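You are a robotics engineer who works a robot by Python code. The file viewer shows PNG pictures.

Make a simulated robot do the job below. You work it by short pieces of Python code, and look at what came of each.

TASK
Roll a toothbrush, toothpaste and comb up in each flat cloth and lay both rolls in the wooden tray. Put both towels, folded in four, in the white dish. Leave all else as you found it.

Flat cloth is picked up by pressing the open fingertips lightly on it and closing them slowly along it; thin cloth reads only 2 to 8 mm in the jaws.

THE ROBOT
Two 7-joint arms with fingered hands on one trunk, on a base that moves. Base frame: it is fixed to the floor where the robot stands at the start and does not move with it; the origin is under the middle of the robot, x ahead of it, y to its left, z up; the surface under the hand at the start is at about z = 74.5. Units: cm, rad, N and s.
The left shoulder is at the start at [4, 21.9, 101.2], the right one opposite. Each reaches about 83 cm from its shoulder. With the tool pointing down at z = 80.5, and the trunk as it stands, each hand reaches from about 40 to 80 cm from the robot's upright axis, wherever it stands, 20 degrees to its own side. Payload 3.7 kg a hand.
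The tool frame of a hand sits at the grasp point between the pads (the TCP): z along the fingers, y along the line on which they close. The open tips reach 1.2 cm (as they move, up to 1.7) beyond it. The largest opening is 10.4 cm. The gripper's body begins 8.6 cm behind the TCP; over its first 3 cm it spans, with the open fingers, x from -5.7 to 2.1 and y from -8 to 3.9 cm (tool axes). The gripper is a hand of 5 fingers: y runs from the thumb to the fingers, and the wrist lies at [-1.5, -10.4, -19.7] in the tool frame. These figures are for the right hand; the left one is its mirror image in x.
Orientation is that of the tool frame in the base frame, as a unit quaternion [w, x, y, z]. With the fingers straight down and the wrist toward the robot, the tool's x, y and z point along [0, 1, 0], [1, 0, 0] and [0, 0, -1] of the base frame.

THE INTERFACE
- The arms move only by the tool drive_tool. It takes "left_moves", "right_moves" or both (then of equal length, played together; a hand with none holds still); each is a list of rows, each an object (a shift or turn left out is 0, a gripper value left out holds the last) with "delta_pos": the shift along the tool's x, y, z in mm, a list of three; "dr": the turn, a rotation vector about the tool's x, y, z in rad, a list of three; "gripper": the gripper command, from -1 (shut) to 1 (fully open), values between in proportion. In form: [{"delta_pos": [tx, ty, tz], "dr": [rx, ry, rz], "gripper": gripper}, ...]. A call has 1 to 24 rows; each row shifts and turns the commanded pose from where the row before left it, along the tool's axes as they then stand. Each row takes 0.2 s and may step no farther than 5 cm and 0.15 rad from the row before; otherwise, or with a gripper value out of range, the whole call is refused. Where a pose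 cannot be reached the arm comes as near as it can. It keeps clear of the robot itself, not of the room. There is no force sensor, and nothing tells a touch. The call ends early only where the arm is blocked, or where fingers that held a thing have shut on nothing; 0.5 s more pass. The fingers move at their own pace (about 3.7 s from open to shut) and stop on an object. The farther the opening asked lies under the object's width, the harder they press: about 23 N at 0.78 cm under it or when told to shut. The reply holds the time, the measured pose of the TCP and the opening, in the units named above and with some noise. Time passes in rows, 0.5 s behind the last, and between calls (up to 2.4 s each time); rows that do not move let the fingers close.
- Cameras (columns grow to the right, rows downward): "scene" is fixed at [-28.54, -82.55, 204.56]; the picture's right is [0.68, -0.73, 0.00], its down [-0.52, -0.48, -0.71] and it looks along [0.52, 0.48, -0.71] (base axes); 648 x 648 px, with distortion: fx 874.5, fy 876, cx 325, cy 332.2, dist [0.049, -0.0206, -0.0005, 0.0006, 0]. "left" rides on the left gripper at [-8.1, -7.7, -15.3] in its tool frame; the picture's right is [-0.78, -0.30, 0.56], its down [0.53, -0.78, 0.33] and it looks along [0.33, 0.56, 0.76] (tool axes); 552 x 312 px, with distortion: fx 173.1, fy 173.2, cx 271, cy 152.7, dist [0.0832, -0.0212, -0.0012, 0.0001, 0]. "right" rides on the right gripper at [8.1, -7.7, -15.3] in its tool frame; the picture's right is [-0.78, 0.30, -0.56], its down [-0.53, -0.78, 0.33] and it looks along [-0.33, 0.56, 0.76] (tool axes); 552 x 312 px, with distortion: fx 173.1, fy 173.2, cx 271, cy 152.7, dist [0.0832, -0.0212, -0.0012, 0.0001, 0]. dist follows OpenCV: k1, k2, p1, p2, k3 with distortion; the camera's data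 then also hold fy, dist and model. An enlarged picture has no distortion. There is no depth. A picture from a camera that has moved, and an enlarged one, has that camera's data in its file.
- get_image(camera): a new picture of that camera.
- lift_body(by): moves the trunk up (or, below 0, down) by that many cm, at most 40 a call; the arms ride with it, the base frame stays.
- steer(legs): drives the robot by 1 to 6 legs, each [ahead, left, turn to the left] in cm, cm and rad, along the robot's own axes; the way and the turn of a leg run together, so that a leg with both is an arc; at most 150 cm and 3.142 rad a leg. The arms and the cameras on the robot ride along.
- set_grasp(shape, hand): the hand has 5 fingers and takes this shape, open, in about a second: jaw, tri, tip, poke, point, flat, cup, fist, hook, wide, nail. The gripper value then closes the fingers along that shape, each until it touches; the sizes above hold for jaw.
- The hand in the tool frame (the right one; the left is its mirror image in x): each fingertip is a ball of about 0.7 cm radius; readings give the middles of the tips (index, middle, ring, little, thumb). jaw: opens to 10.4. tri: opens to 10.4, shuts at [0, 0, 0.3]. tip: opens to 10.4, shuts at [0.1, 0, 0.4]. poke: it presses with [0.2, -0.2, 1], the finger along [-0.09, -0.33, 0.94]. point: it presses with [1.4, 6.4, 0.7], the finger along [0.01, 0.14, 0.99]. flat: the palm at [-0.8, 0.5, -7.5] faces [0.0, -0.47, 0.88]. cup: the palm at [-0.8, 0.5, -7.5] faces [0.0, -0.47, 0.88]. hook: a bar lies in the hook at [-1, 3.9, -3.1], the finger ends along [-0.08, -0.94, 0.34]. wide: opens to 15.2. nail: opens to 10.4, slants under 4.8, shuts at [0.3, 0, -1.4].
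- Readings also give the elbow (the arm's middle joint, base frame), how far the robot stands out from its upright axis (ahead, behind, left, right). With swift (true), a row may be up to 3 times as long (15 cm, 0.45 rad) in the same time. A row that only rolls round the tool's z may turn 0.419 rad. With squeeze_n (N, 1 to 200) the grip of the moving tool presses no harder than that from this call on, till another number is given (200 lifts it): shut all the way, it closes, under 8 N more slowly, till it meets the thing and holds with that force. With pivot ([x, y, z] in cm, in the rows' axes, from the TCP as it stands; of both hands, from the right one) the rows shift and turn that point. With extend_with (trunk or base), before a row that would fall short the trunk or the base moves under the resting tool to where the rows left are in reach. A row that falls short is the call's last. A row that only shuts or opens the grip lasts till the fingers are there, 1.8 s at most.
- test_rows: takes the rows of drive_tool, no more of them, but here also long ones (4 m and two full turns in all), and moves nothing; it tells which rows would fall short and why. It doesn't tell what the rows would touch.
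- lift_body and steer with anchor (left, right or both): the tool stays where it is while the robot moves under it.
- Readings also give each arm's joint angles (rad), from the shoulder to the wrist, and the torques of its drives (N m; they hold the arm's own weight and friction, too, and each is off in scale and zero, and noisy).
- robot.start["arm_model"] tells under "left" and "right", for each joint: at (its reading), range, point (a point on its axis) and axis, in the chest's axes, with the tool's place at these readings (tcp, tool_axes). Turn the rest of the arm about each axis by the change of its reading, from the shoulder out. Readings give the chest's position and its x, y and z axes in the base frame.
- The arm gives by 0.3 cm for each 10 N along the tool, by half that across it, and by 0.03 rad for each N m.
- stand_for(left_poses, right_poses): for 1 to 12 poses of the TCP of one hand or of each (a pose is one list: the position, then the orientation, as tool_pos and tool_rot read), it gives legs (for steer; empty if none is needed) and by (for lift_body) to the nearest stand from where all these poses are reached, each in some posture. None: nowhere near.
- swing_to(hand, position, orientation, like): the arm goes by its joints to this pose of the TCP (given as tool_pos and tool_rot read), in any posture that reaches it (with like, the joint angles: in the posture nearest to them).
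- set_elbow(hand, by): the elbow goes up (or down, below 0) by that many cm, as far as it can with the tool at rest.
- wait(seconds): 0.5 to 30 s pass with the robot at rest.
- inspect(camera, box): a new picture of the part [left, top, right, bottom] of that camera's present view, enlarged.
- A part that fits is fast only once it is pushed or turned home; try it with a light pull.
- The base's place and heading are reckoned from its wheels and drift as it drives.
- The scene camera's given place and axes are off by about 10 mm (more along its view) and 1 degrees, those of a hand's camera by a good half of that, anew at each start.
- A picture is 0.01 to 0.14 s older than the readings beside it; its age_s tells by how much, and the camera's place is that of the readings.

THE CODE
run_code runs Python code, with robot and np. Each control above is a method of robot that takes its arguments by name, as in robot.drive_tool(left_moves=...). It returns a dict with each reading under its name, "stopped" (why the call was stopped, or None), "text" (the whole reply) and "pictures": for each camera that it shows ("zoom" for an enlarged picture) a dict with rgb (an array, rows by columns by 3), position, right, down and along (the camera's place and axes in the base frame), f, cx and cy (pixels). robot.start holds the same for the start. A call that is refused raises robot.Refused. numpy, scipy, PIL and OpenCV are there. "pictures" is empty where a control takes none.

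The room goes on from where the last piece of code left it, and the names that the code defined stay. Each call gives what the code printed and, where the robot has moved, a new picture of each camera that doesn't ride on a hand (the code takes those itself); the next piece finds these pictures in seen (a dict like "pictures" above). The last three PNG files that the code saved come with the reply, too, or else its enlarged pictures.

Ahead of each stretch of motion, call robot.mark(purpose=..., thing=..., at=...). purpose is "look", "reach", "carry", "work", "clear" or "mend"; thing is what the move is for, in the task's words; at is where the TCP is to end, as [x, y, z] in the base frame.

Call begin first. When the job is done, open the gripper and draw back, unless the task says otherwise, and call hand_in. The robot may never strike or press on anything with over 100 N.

Request:
begin()

```text
The code runs in /workdir/runs/start0.
t: 0.0
left_tool_pos: [50.2, 14.1, 90.8]
left_tool_rot: [0.001, 0.71, 0.705, 0.0]
left_grip_width: 10.37
left_shape: jaw
left_fingertips: [[-0.6, 5.78, 0.34], [1.15, 5.89, 0.41], [2.72, 5.98, 0.0], [4.41, 5.69, -1.88], [-0.01, -5.97, 0.13]]
left_joint angles: [1.45, 0.693, -1.098, 1.962, 1.019, -1.707, 1.084]
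left_joint torques: [15.54, 0.25, 6.33, -0.55, -0.74, 0.35, -0.04]
left_elbow: [29.49, 40.8, 99.11]
right_tool_pos: [49.56, -28.27, 86.51]
right_tool_rot: [-0.004, 0.707, 0.708, -0.001]
right_grip_width: 10.37
right_shape: jaw
right_fingertips: [[0.57, 5.74, 0.32], [-1.09, 5.89, 0.43], [-2.86, 5.94, -0.02], [-4.28, 5.68, -1.91], [0.09, -5.84, 0.22]]
right_joint angles: [1.124, 1.058, -0.829, 2.002, -2.093, 1.517, -2.374]
right_joint torques: [15.88, 4.1, 6.12, 1.16, -0.56, -0.84, 0.18]
right_elbow: [19.81, -48.81, 95.11]
trunk travel left (down, up): [-24.9, 22.2]
robot x, y, heading: [-0.64, -0.06, 0.0]
stands out: [58.0, 42.0, 48.0, 57.0]
chest position: [0.14, -0.06, 101.12]
chest axes: [[1.0, 0.0, -0.0015], [0.0, 1.0, 0.0006], [0.0015, -0.0006, 1.0]]
at 0 s; pictures: scene
```

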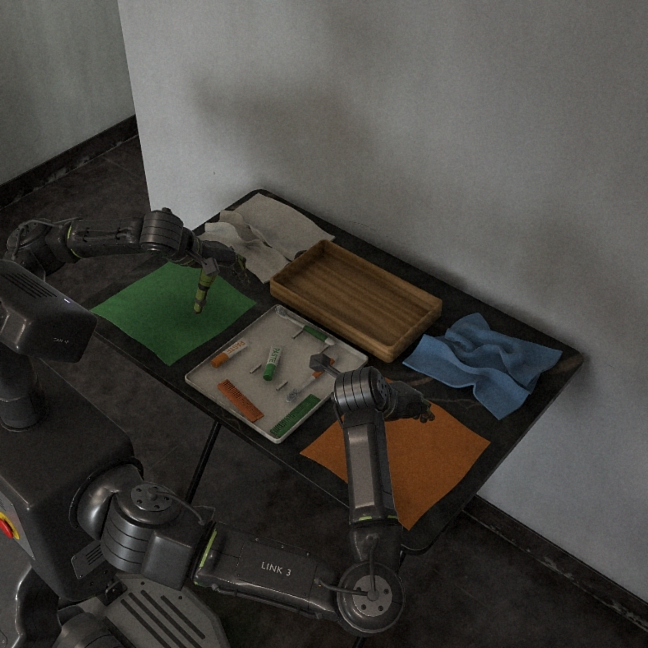

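```python
from PIL import Image
print(robot.start.keys())
print(robot.start['text'])
print(robot.start['arm_model'])
p=robot.start['pictures']['scene']; print({k:v for k,v in p.items() if k!='rgb'})
def save(pic,name,scale=1):
    im=Image.fromarray(pic['rgb'])
    if scale!=1: im=im.resize((int(im.width*scale),int(im.height*scale)),Image.LANCZOS)
    im.save(name)
z=robot.inspect(camera='scene',box=[170,280,380,460]); print(z['text']); print({k:v for k,v in z['pictures']['zoom'].items() if k!='rgb'}); save(z['pictures']['zoom'],'z1.png')
L=robot.get_image(camera='left'); save(L['pictures']['left'],'l.png',2)
R=robot.get_image(camera='right'); save(R['pictures']['right'],'r.png',2)
print({k:v for k,v in L['pictures']['left'].items() if k!='rgb'})
```

```text
dict_keys(['stopped', 'text', 't', 'left_tool_pos', 'left_tool_rot', 'left_grip_width', 'left_shape', 'left_fingertips', 'left_joint angles', 'left_joint torques', 'left_elbow', 'right_tool_pos', 'right_tool_rot', 'right_grip_width', 'right_shape', 'right_fingertips', 'right_joint angles', 'right_joint torques', 'right_elbow', 'trunk travel left (down, up)', 'robot x, y, heading', 'stands out', 'chest position', 'chest axes', 'pictures', 'arm_model'])
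t: 0.0
left_tool_pos: [50.2, 14.1, 90.8]
left_tool_rot: [0.001, 0.71, 0.705, 0.0]
left_grip_width: 10.37
left_shape: jaw
left_fingertips: [[-0.6, 5.78, 0.34], [1.15, 5.89, 0.41], [2.72, 5.98, 0.0], [4.41, 5.69, -1.88], [-0.01, -5.97, 0.13]]
left_joint angles: [1.45, 0.693, -1.098, 1.962, 1.019, -1.707, 1.084]
left_joint torques: [15.54, 0.25, 6.33, -0.55, -0.74, 0.35, -0.04]
left_elbow: [29.49, 40.8, 99.11]
right_tool_pos: [49.56, -28.27, 86.51]
right_tool_rot: [-0.004, 0.707, 0.708, -0.001]
right_grip_width: 10.37
right_shape: jaw
right_fingertips: [[0.57, 5.74, 0.32], [-1.09, 5.89, 0.43], [-2.86, 5.94, -0.02], [-4.28, 5.68, -1.91], [0.09, -5.84, 0.22]]
right_joint angles: [1.124, 1.058, -0.829, 2.002, -2.093, 1.517, -2.374]
right_joint torques: [15.88, 4.1, 6.12, 1.16, -0.56, -0.84, 0.18]
right_elbow: [19.81, -48.81, 95.11]
trunk travel left (down, up): [-24.9, 22.2]
robot x, y, heading: [-0.64, -0.06, 0.0]
stands out: [58.0, 42.0, 48.0, 57.0]
chest position: [0.14, -0.06, 101.12]
chest axes: [[1.0, 0.0, -0.0015], [0.0, 1.0, 0.0006], [0.0015, -0.0006, 1.0]]
{'left': {'at': [1.45089, 0.69255, -1.09764, 1.96227, 1.02014, -1.70676, 1.08472], 'range': [[-1.15192, 2.96706], [-0.40143, 2.56563], [-2.56563, 2.56563], [0.03491, 2.51327], [-2.86234, 2.86234], [-2.00713, 2.00713], [-3.00197, 3.00197]], 'point': [[3.85, 15.13, 0.06], [3.85, 21.98, 0.05], [11.12, 28.05, -0.82], [29.32, 40.86, -2.07], [33.83, 33.31, 1.72], [39.4, 15.85, 9.52], [42.74, 15.81, 5.14]], 'axis': [[0.0, -1.0, 0.0006], [0.1181, 0.0006, 0.993], [-0.7642, -0.6385, 0.0913], [0.1838, -0.3513, -0.918], [-0.2799, 0.8766, -0.3915], [-0.7068, -0.4641, -0.5339], [-0.6058, 0.0073, 0.7956]], 'slides': [False, False, False, False, False, False, False], 'tcp': [49.94, 14.2, -10.15], 'tool_axes': [[0.0072, 1.0, -0.0037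], [1.0, -0.0072, 0.005], [0.005, -0.0038, -1.0]]}, 'right': {'at': [1.12382, 1.05767, -0.82921, 2.00119, -2.09265, 1.51739, -2.37435], 'range': [[-1.15192, 2.96706], [-0.40143, 2.56563], [-2.56563, 2.56563], [0.03491, 2.51327], [-2.86234, 2.86234], [-2.00713, 2.00713], [-3.00197, 3.00197]], 'point': [[3.85, -15.0, 0.07], [3.85, -21.85, 0.08], [8.06, -30.14, -1.93], [19.64, -48.76, -5.95], [26.85, -43.56, -2.4], [38.93, -29.76, 5.37], [42.22, -29.74, 0.96]], 'axis': [[0.0, -1.0, 0.0006], [-0.4309, -0.0006, -0.9024], [0.443, -0.8713, -0.211], [-0.2132, -0.331, 0.9192], [0.6065, 0.6928, 0.3901], [-0.5577, 0.7204, -0.4123], [0.5982, 0.0045, -0.8014]], 'slides': [False, False, False, False, False, False, False], 'tcp': [49.28, -28.16, -14.4], 'tool_axes': [[-0.0019, 1.0, 0.0042], [1.0, 0.0019, -0.0045], [-0.0045, 0.0042, -1.0]]}}
{'position': array([-28.54, -82.55, 204.56]), 'right': array([ 0.6794, -0.7337,  0.    ]), 'down': array([-0.5192, -0.4807, -0.7067]), 'along': array([ 0.5185,  0.4801, -0.7076]), 'f': 874.5, 'cx': 325.0, 'cy': 332.2, 'fy': 876.0, 'dist': array([ 0.049 , -0.0206, -0.0005,  0.0006,  0.    ]), 'model': 'radial', 'age_s': 0.047}
3.09 times; it has an f, cx and cy of its own
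{'position': array([-28.54, -82.55, 204.56]), 'right': array([ 0.6794, -0.7337,  0.    ]), 'down': array([-0.5192, -0.4807, -0.7067]), 'along': array([ 0.5185,  0.4801, -0.7076]), 'f': 2701.6, 'cx': 478.0, 'cy': 207.5, 'age_s': 0.047}
{'position': array([ 42.54,   6.05, 105.99]), 'right': array([-0.3008, -0.7749, -0.5559]), 'down': array([-0.7731,  0.5394, -0.3337]), 'along': array([ 0.5585,  0.3294, -0.7613]), 'f': 173.1, 'cx': 271.0, 'cy': 152.7, 'fy': 173.2, 'dist': array([ 0.0832, -0.0212, -0.0012,  0.0001,  0.    ]), 'model': 'radial', 'age_s': 0.024}
at 0 s; pictures: z1.png, l.png, r.png
```

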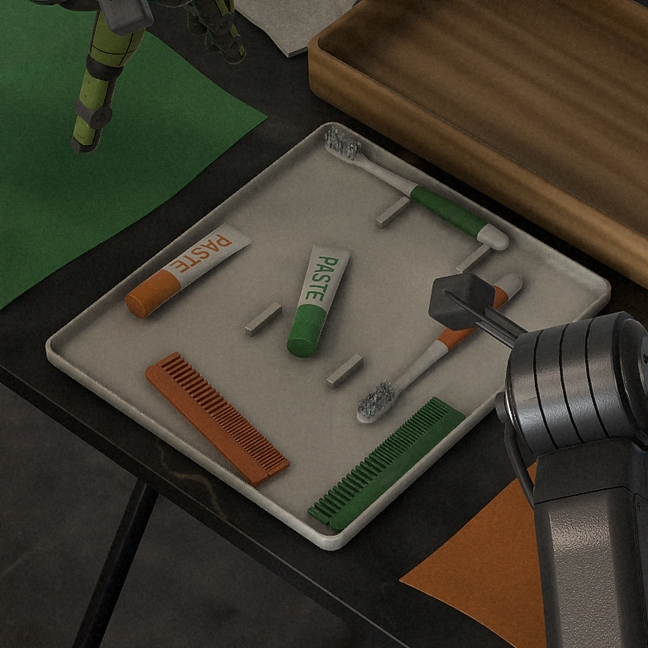

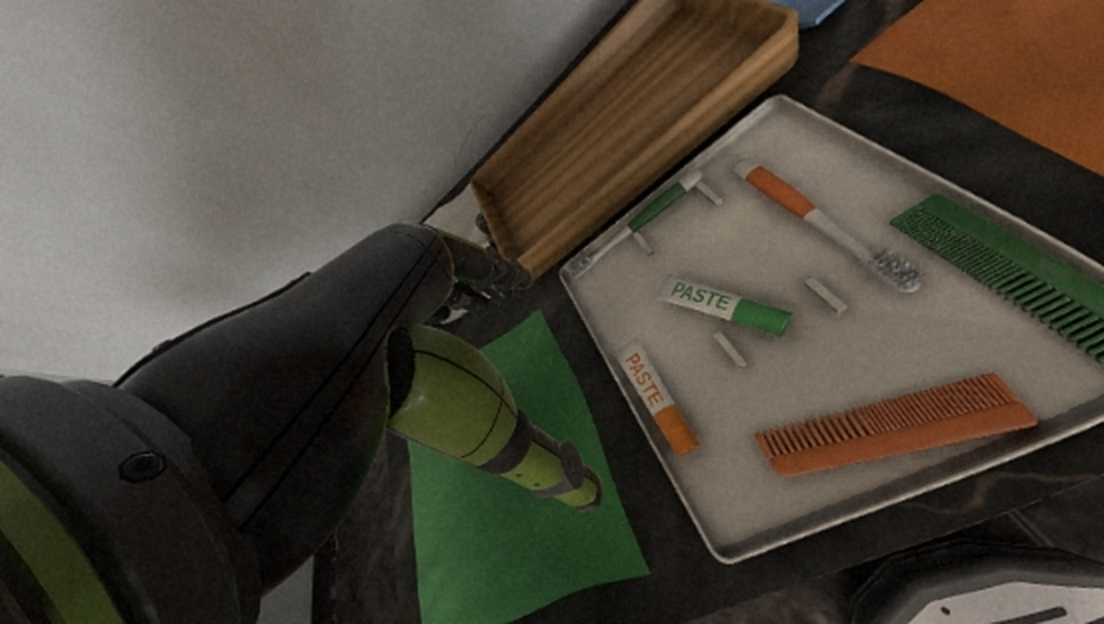

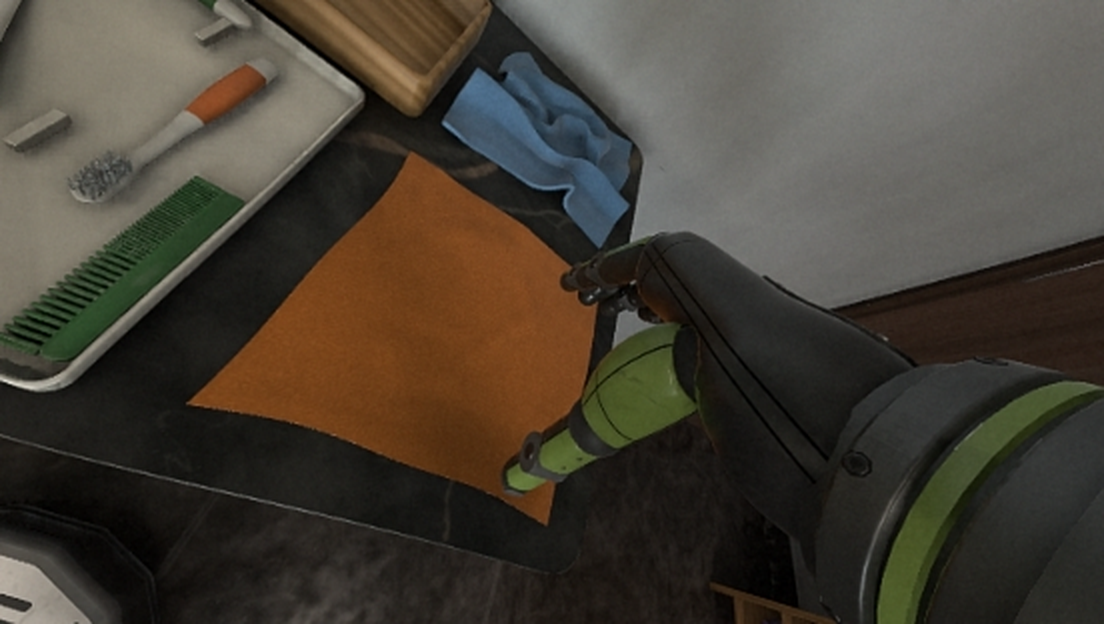

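```python
import cv2
from PIL import ImageDraw
from scipy.spatial.transform import Rotation as Rot
def proj(pic,P):
    P=np.atleast_2d(np.array(P,float))-pic['position']
    x=P@pic['right'];y=P@pic['down'];z=P@pic['along']
    x=x/z;y=y/z
    if 'dist' in pic and pic['dist'] is not None:
        k1,k2,p1,p2,k3=pic['dist']; r2=x*x+y*y
        c=1+k1*r2+k2*r2**2+k3*r2**3
        x,y=x*c+2*p1*x*y+p2*(r2+2*x*x), y*c+p1*(r2+2*y*y)+2*p2*x*y
        bad=(r2>4)|(z<=0)
    else: bad=z<=0
    u=pic['f']*x+pic['cx']; v=pic.get('fy',pic['f'])*y+pic['cy']
    u[bad]=-1000;v[bad]=-1000
    return np.stack([u,v],1)
def ray(pic,u,v):
    x=(u-pic['cx'])/pic['f']; y=(v-pic['cy'])/pic.get('fy',pic['f'])
    if 'dist' in pic and pic['dist'] is not None:
        k1,k2,p1,p2,k3=pic['dist']; x0,y0=x,y
        for i in range(30):
            r2=x*x+y*y;c=1+k1*r2+k2*r2**2+k3*r2**3
            x=(x0-(2*p1*x*y+p2*(r2+2*x*x)))/c; y=(y0-(p1*(r2+2*y*y)+2*p2*x*y))/c
    d=x*pic['right']+y*pic['down']+pic['along']
    return d/np.linalg.norm(d)
def bp(pic,u,v,z=74.5):
    d=ray(pic,u,v); t=(z-pic['position'][2])/d[2]; return pic['position']+t*d
def tri(obs):
    A=np.zeros((3,3));b=np.zeros(3)
    for pic,u,v in obs:
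        d=ray(pic,u,v);M=np.eye(3)-np.outer(d,d);A+=M;b+=M@pic['position']
    P=np.linalg.solve(A,b)
    return P,[float(np.linalg.norm(np.cross(P-pic['position'],ray(pic,u,v)))) for pic,u,v in obs]
def topmap(pic,xr,yr,z=74.5,s=10,name=None,grid=5,gain=1.5):
    # picture: up = +x, left = +y
    H=int((xr[1]-xr[0])*s);W=int((yr[1]-yr[0])*s)
    X,Y=np.meshgrid(xr[1]-np.arange(H)/s,yr[1]-np.arange(W)/s,indexing='ij')
    uv=proj(pic,np.stack([X.ravel(),Y.ravel(),np.full(X.size,z)],1)).astype(np.float32)
    im=cv2.remap(pic['rgb'],uv[:,0].reshape(H,W),uv[:,1].reshape(H,W),cv2.INTER_CUBIC)
    im=np.clip(im.astype(float)*gain,0,255).astype(np.uint8)
    I=Image.fromarray(im)
    if grid:
        d=ImageDraw.Draw(I,'RGBA')
        for x in np.arange(np.ceil(xr[0]/grid)*grid,xr[1]+.01,grid):
            v=(xr[1]-x)*s; d.line([0,v,W,v],fill=(255,255,0,60)); d.text((2,v-11),'%g'%x,fill=(255,255,0,255))
        for y in np.arange(np.ceil(yr[0]/grid)*grid,yr[1]+.01,grid):
            u=(yr[1]-y)*s; d.line([u,0,u,H],fill=(255,255,0,60)); d.text((u+2,2),'%g'%y,fill=(255,255,0,255))
    if name: I.save(name)
    return I
S0=robot.start['pictures']['scene']; L0=L['pictures']['left']; R0=R['pictures']['right']
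Z0=robot.inspect(camera='scene',box=[80,130,600,580])['pictures']['zoom']
topmap(Z0,(25,95),(-65,55),s=10,name='m1.png')
topmap(L0,(25,95),(-65,55),s=10,name='m2.png')
topmap(R0,(25,95),(-65,55),s=10,name='m3.png')
```

```text
at 0 s; pictures: m1.png, m2.png, m3.png
```

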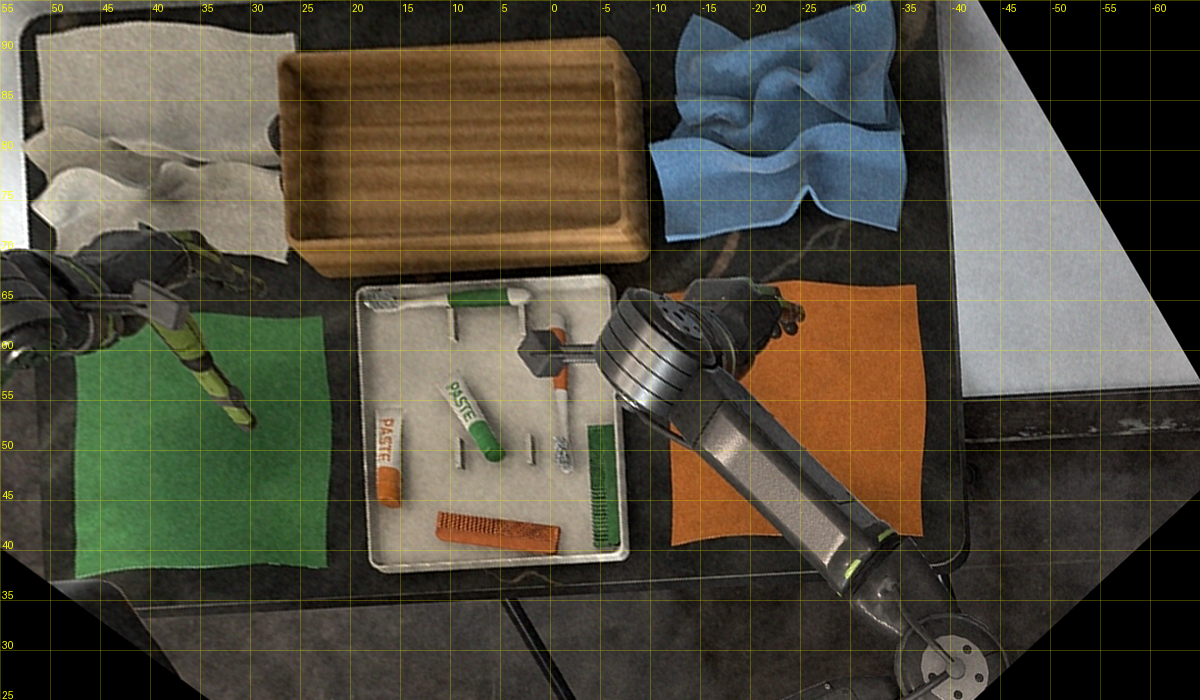

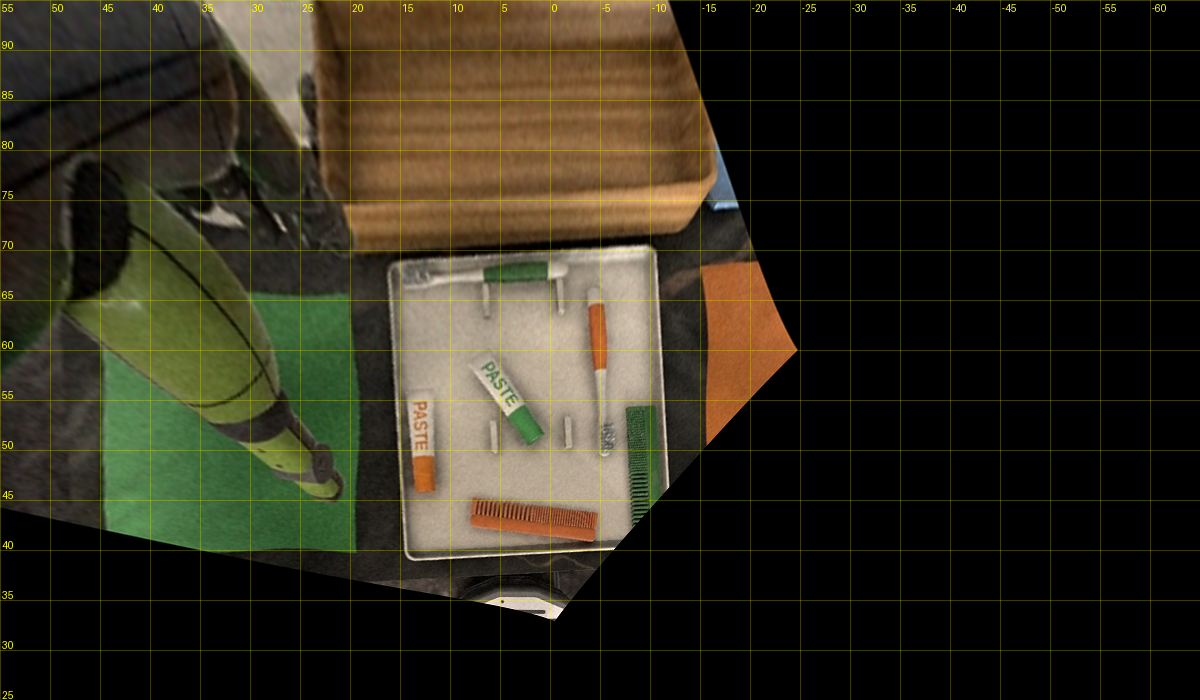

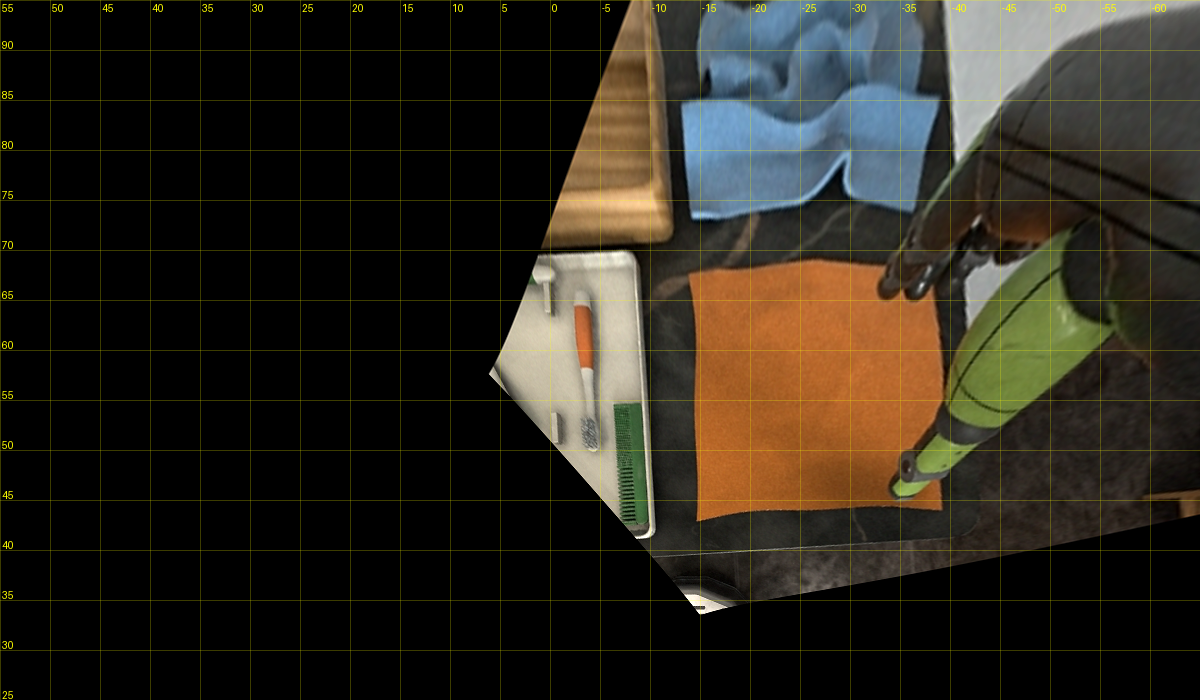

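```python
def zoom(cam,box,name=None,gain=1.5,scale=1):
    p=robot.inspect(camera=cam,box=[int(b) for b in box])['pictures']['zoom']
    if name:
        im=Image.fromarray(np.clip(p['rgb'].astype(float)*gain,0,255).astype(np.uint8))
        if scale!=1: im=im.resize((int(im.width*scale),int(im.height*scale)),Image.LANCZOS)
        im.save(name)
    return p
Zb=zoom('scene',[395,280,575,460],'a.png',scale=1.4)
Zw=zoom('scene',[180,165,350,335],'b.png',scale=1.4)
Zt=zoom('scene',[260,210,450,400],'c.png',scale=1.4)
```

```text
at 0 s; pictures: a.png, b.png, c.png
```

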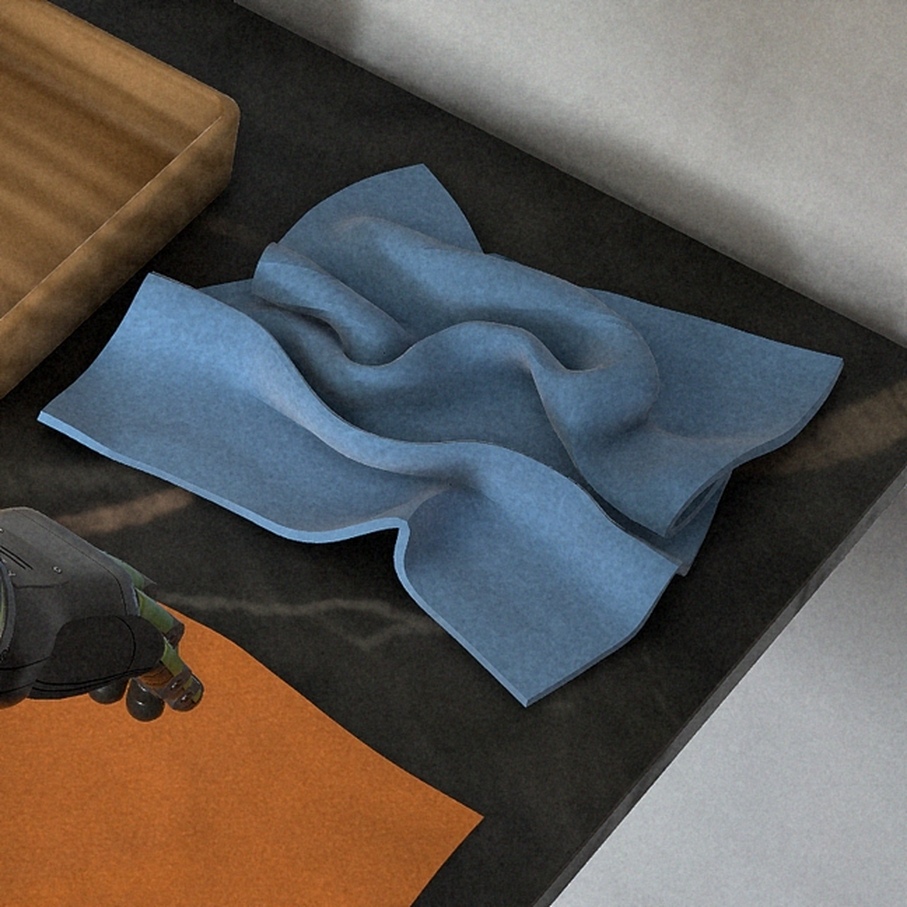

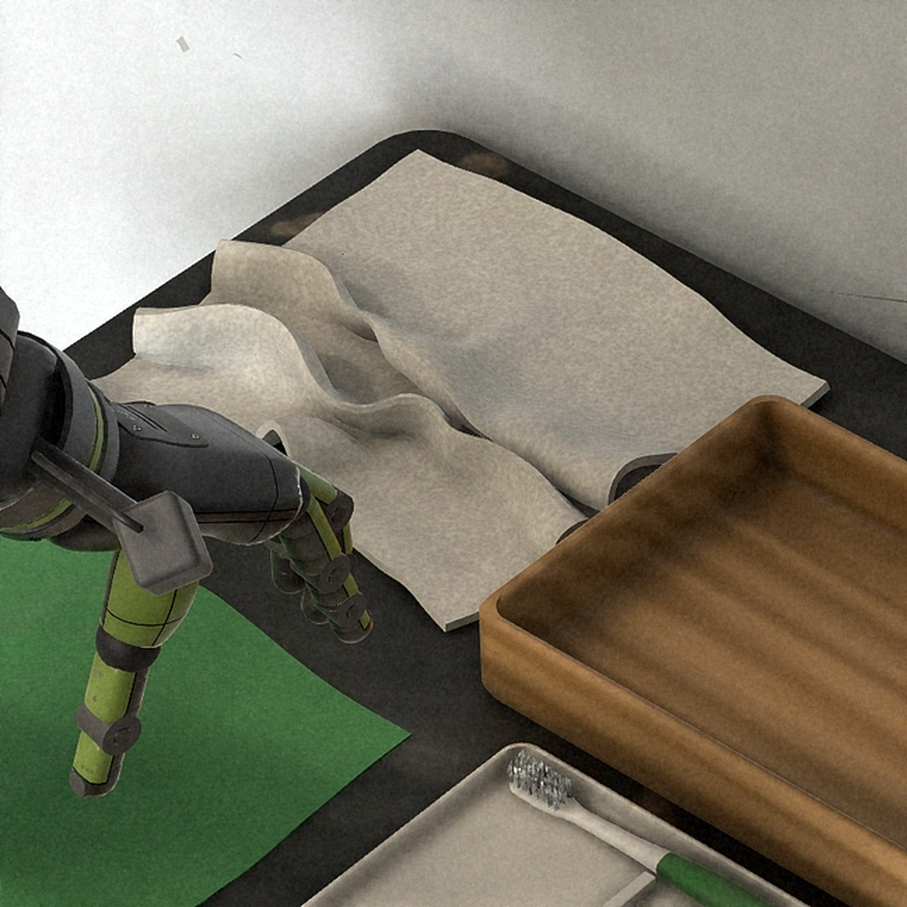

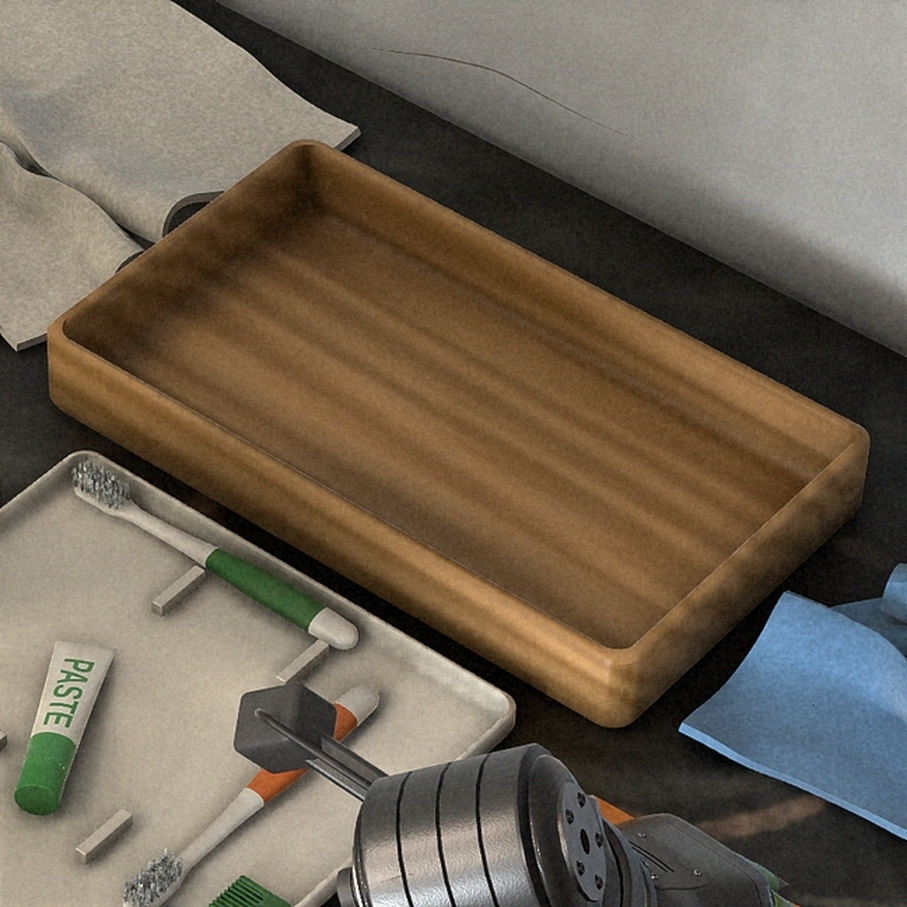

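```python
def zoomat(cam,base,pts,margin=4):
    uv=proj(base,pts); H,W=base['rgb'].shape[:2]
    uv=uv[uv[:,0]>-999]
    b=[max(0,uv[:,0].min()-margin),max(0,uv[:,1].min()-margin),min(W,uv[:,0].max()+margin),min(H,uv[:,1].max()+margin)]
    return zoom(cam,b)
def rect(xr,yr,z=74.5): return [[x,y,z] for x in np.linspace(*xr,5) for y in np.linspace(*yr,5)]
SZ1=zoomat('scene',S0,rect((36,70),(-15,25)))
LZ1=zoomat('left',L0,rect((38,72),(-17,22)))
RZ1=zoomat('right',R0,rect((38,72),(-17,8)))
for p in (SZ1,LZ1,RZ1): print(p['rgb'].shape,p['f'])
topmap(SZ1,(35,73),(-18,26),s=25,name='m1.png')
topmap(LZ1,(35,73),(-18,26),s=25,name='m2.png')
topmap(RZ1,(35,73),(-18,26),s=25,name='m3.png')
print(bp(S0,470,520,0),bp(S0,640,632,0))
```

```text
(648, 648, 3) 2116.9
(315, 552, 3) 188.9
(315, 552, 3) 215.3
[ 95.29758745 -21.51654364   0.        ] [ 97.75527341 -70.47443758   0.        ]
at 0 s; pictures: m1.png, m2.png, m3.png
```

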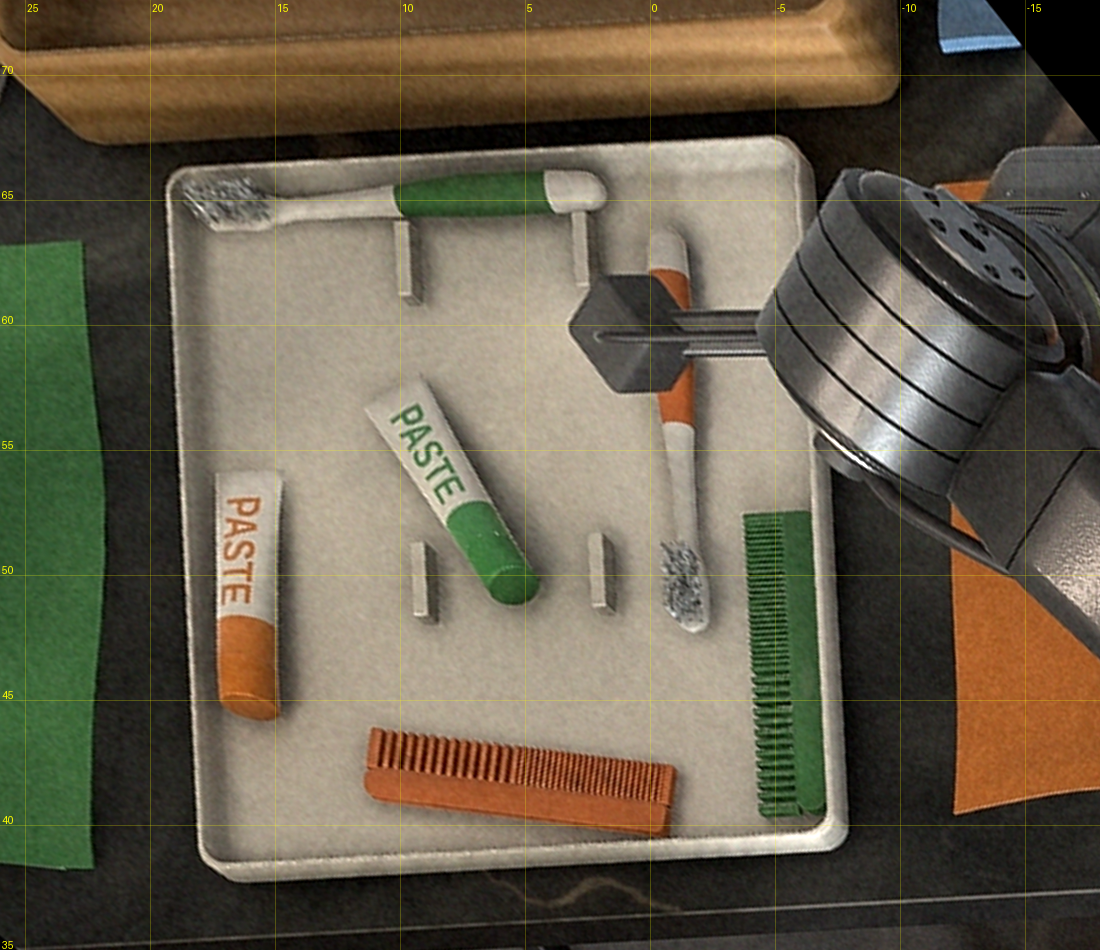

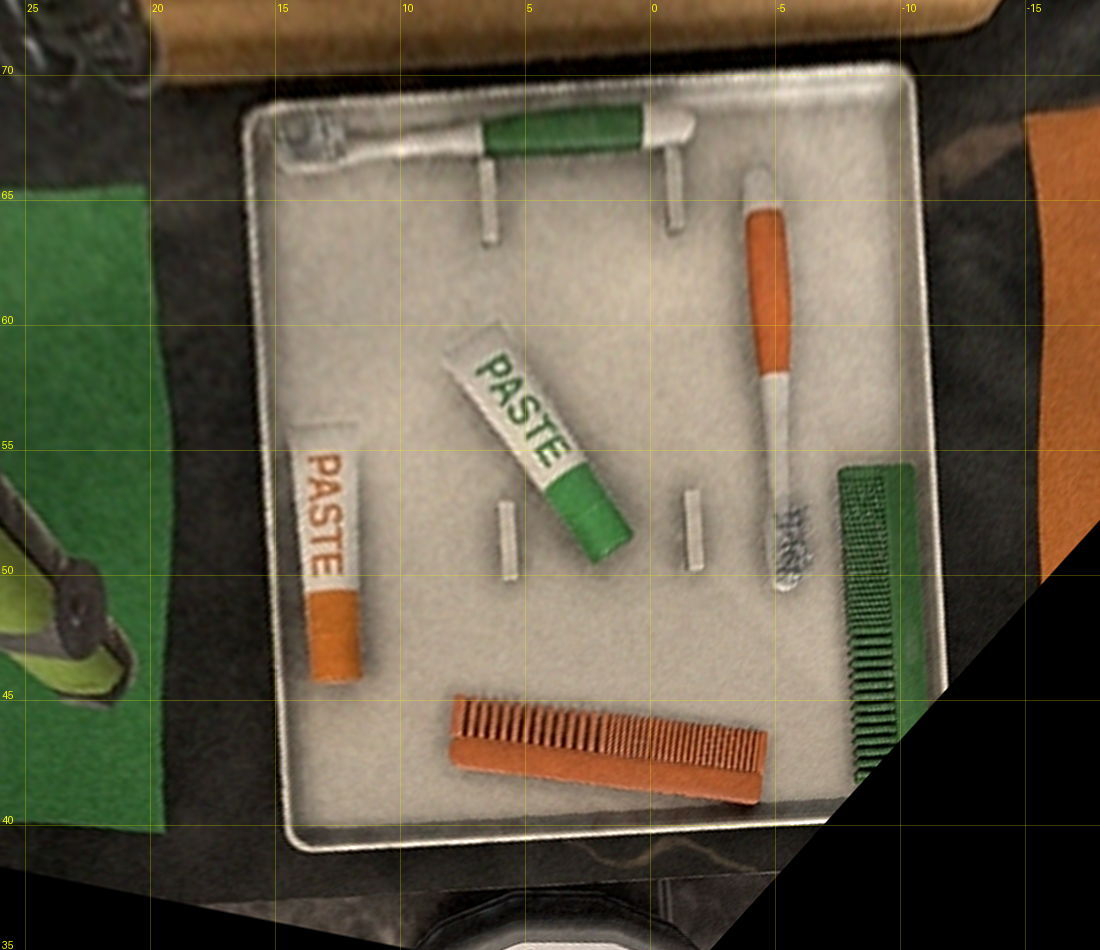

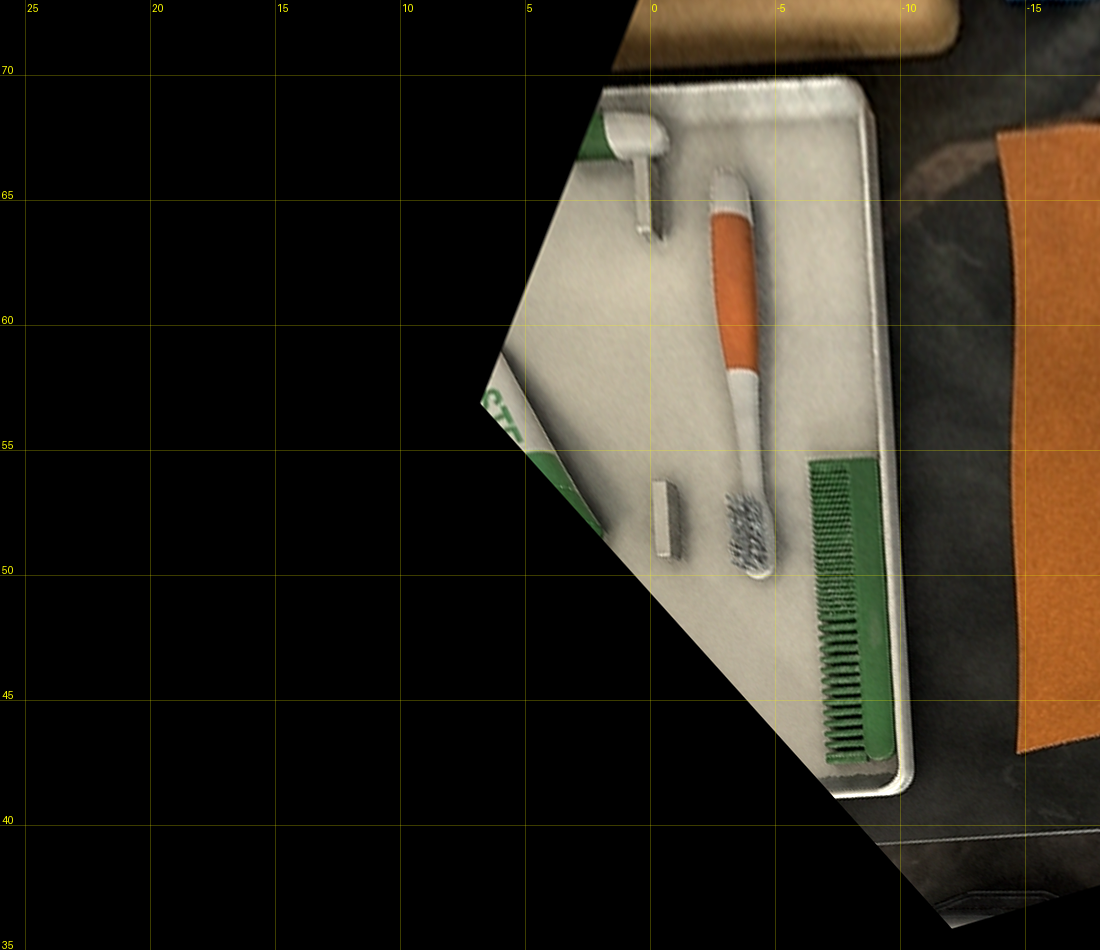

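```python
def Rq(q): return Rot.from_quat([q[1],q[2],q[3],q[0]]).as_matrix()
def qR(M):
    q=Rot.from_matrix(M).as_quat(); return [float(q[3]),float(q[0]),float(q[1]),float(q[2])]
def tips(st,h):
    M=Rq(st[h+'_tool_rot']); return np.array(st[h+'_tool_pos'])+np.array(st[h+'_fingertips'])@M.T
st=robot.start
def mark_pts(pic,pts,gain=2.0,r=0.7,scale=1):
    im=Image.fromarray(np.clip(pic['rgb'].astype(float)*gain,0,255).astype(np.uint8))
    if scale!=1: im=im.resize((int(im.width*scale),int(im.height*scale)),Image.LANCZOS)
    d=ImageDraw.Draw(im)
    for P in pts:
        u,v=(proj(pic,P)[0]+0.5)*scale-0.5; rr=scale*r*pic['f']/np.dot(np.array(P)-pic['position'],pic['along'])
        d.ellipse([u-rr,v-rr,u+rr,v+rr],outline=(255,0,0))
    return im
LT=zoomat('left',L0,tips(st,'left'),margin=15); RT=zoomat('right',R0,tips(st,'right'),margin=15)
mark_pts(LT,tips(st,'left'),scale=2).save('a.png'); mark_pts(RT,tips(st,'right'),scale=2).save('b.png')
SL=zoom('scene',[150,215,270,335]); SR=zoom('scene',[350,340,470,460])
im=Image.new('RGB',(1296,648)); im.paste(mark_pts(SL,tips(st,'left')),(0,0)); im.paste(mark_pts(SR,tips(st,'right')),(648,0)); im.save('c.png')
```

```text
at 0 s; pictures: a.png, b.png, c.png
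```

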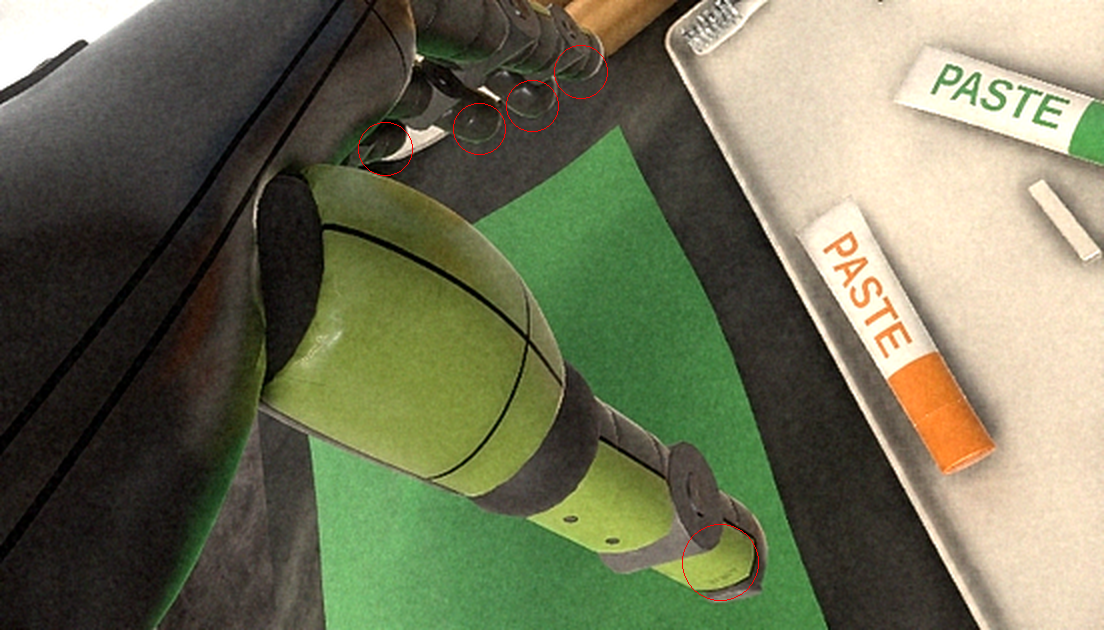

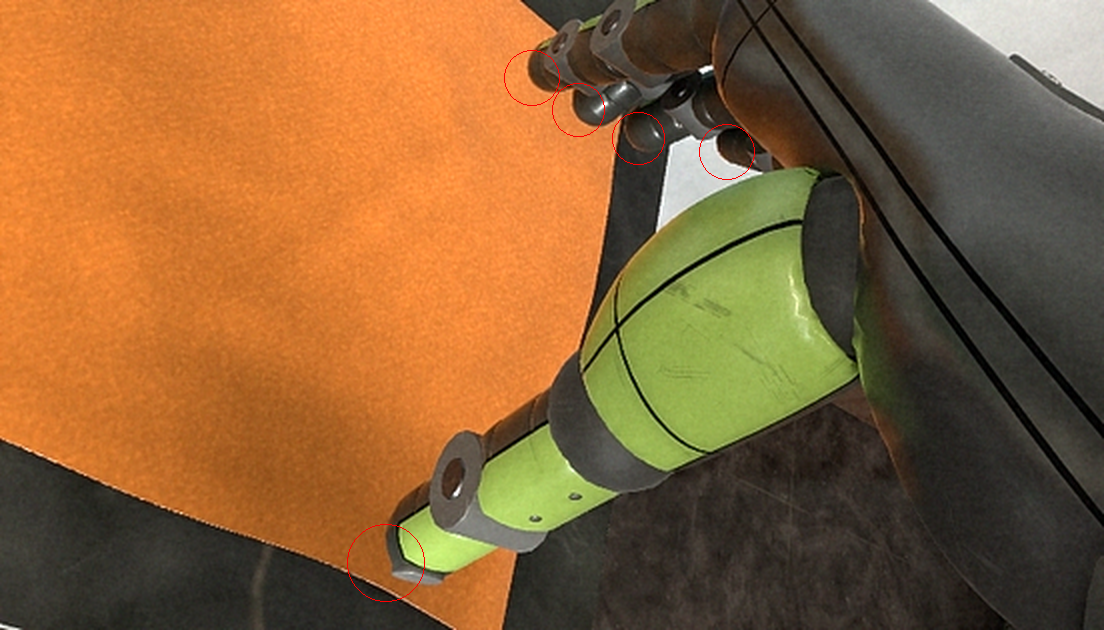

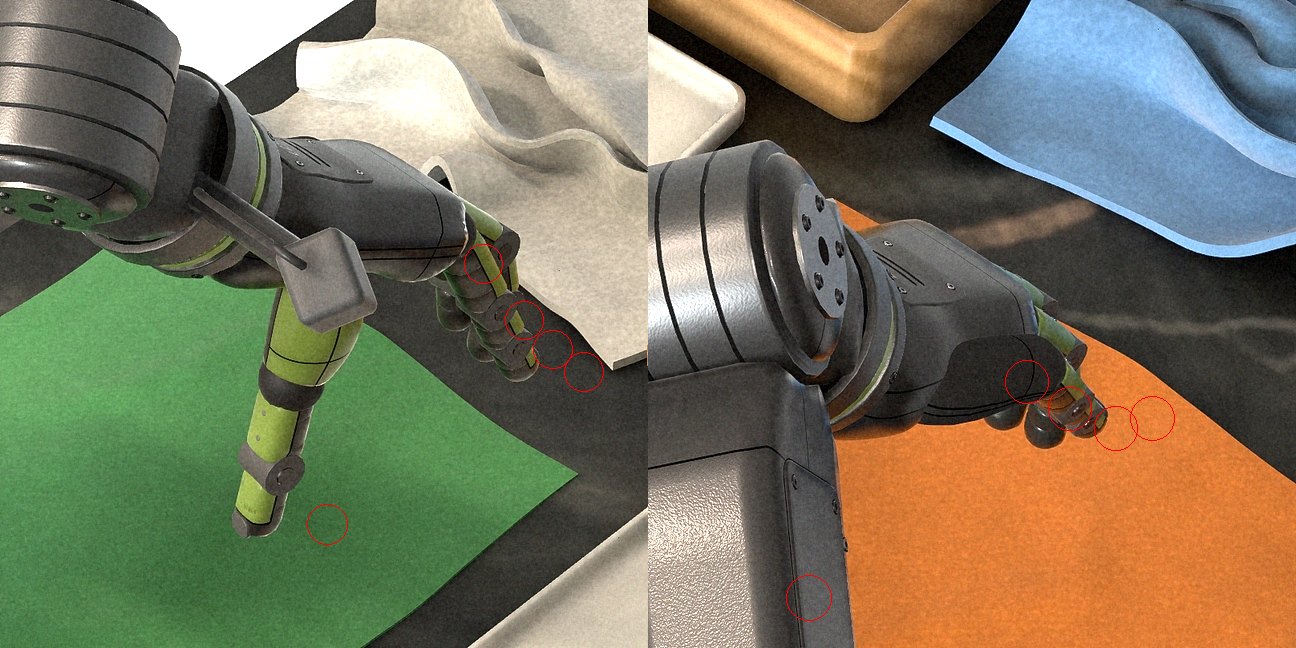

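```python
SZ2=zoomat('scene',S0,rect((38,80),(-42,-8))); RZ2=zoomat('right',R0,rect((40,80),(-42,-10)))
topmap(SZ2,(36,82),(-44,-8),s=20,name='m1.png'); topmap(RZ2,(36,82),(-44,-8),s=20,name='m2.png')
```

```text
at 0 s; pictures: m1.png, m2.png
```

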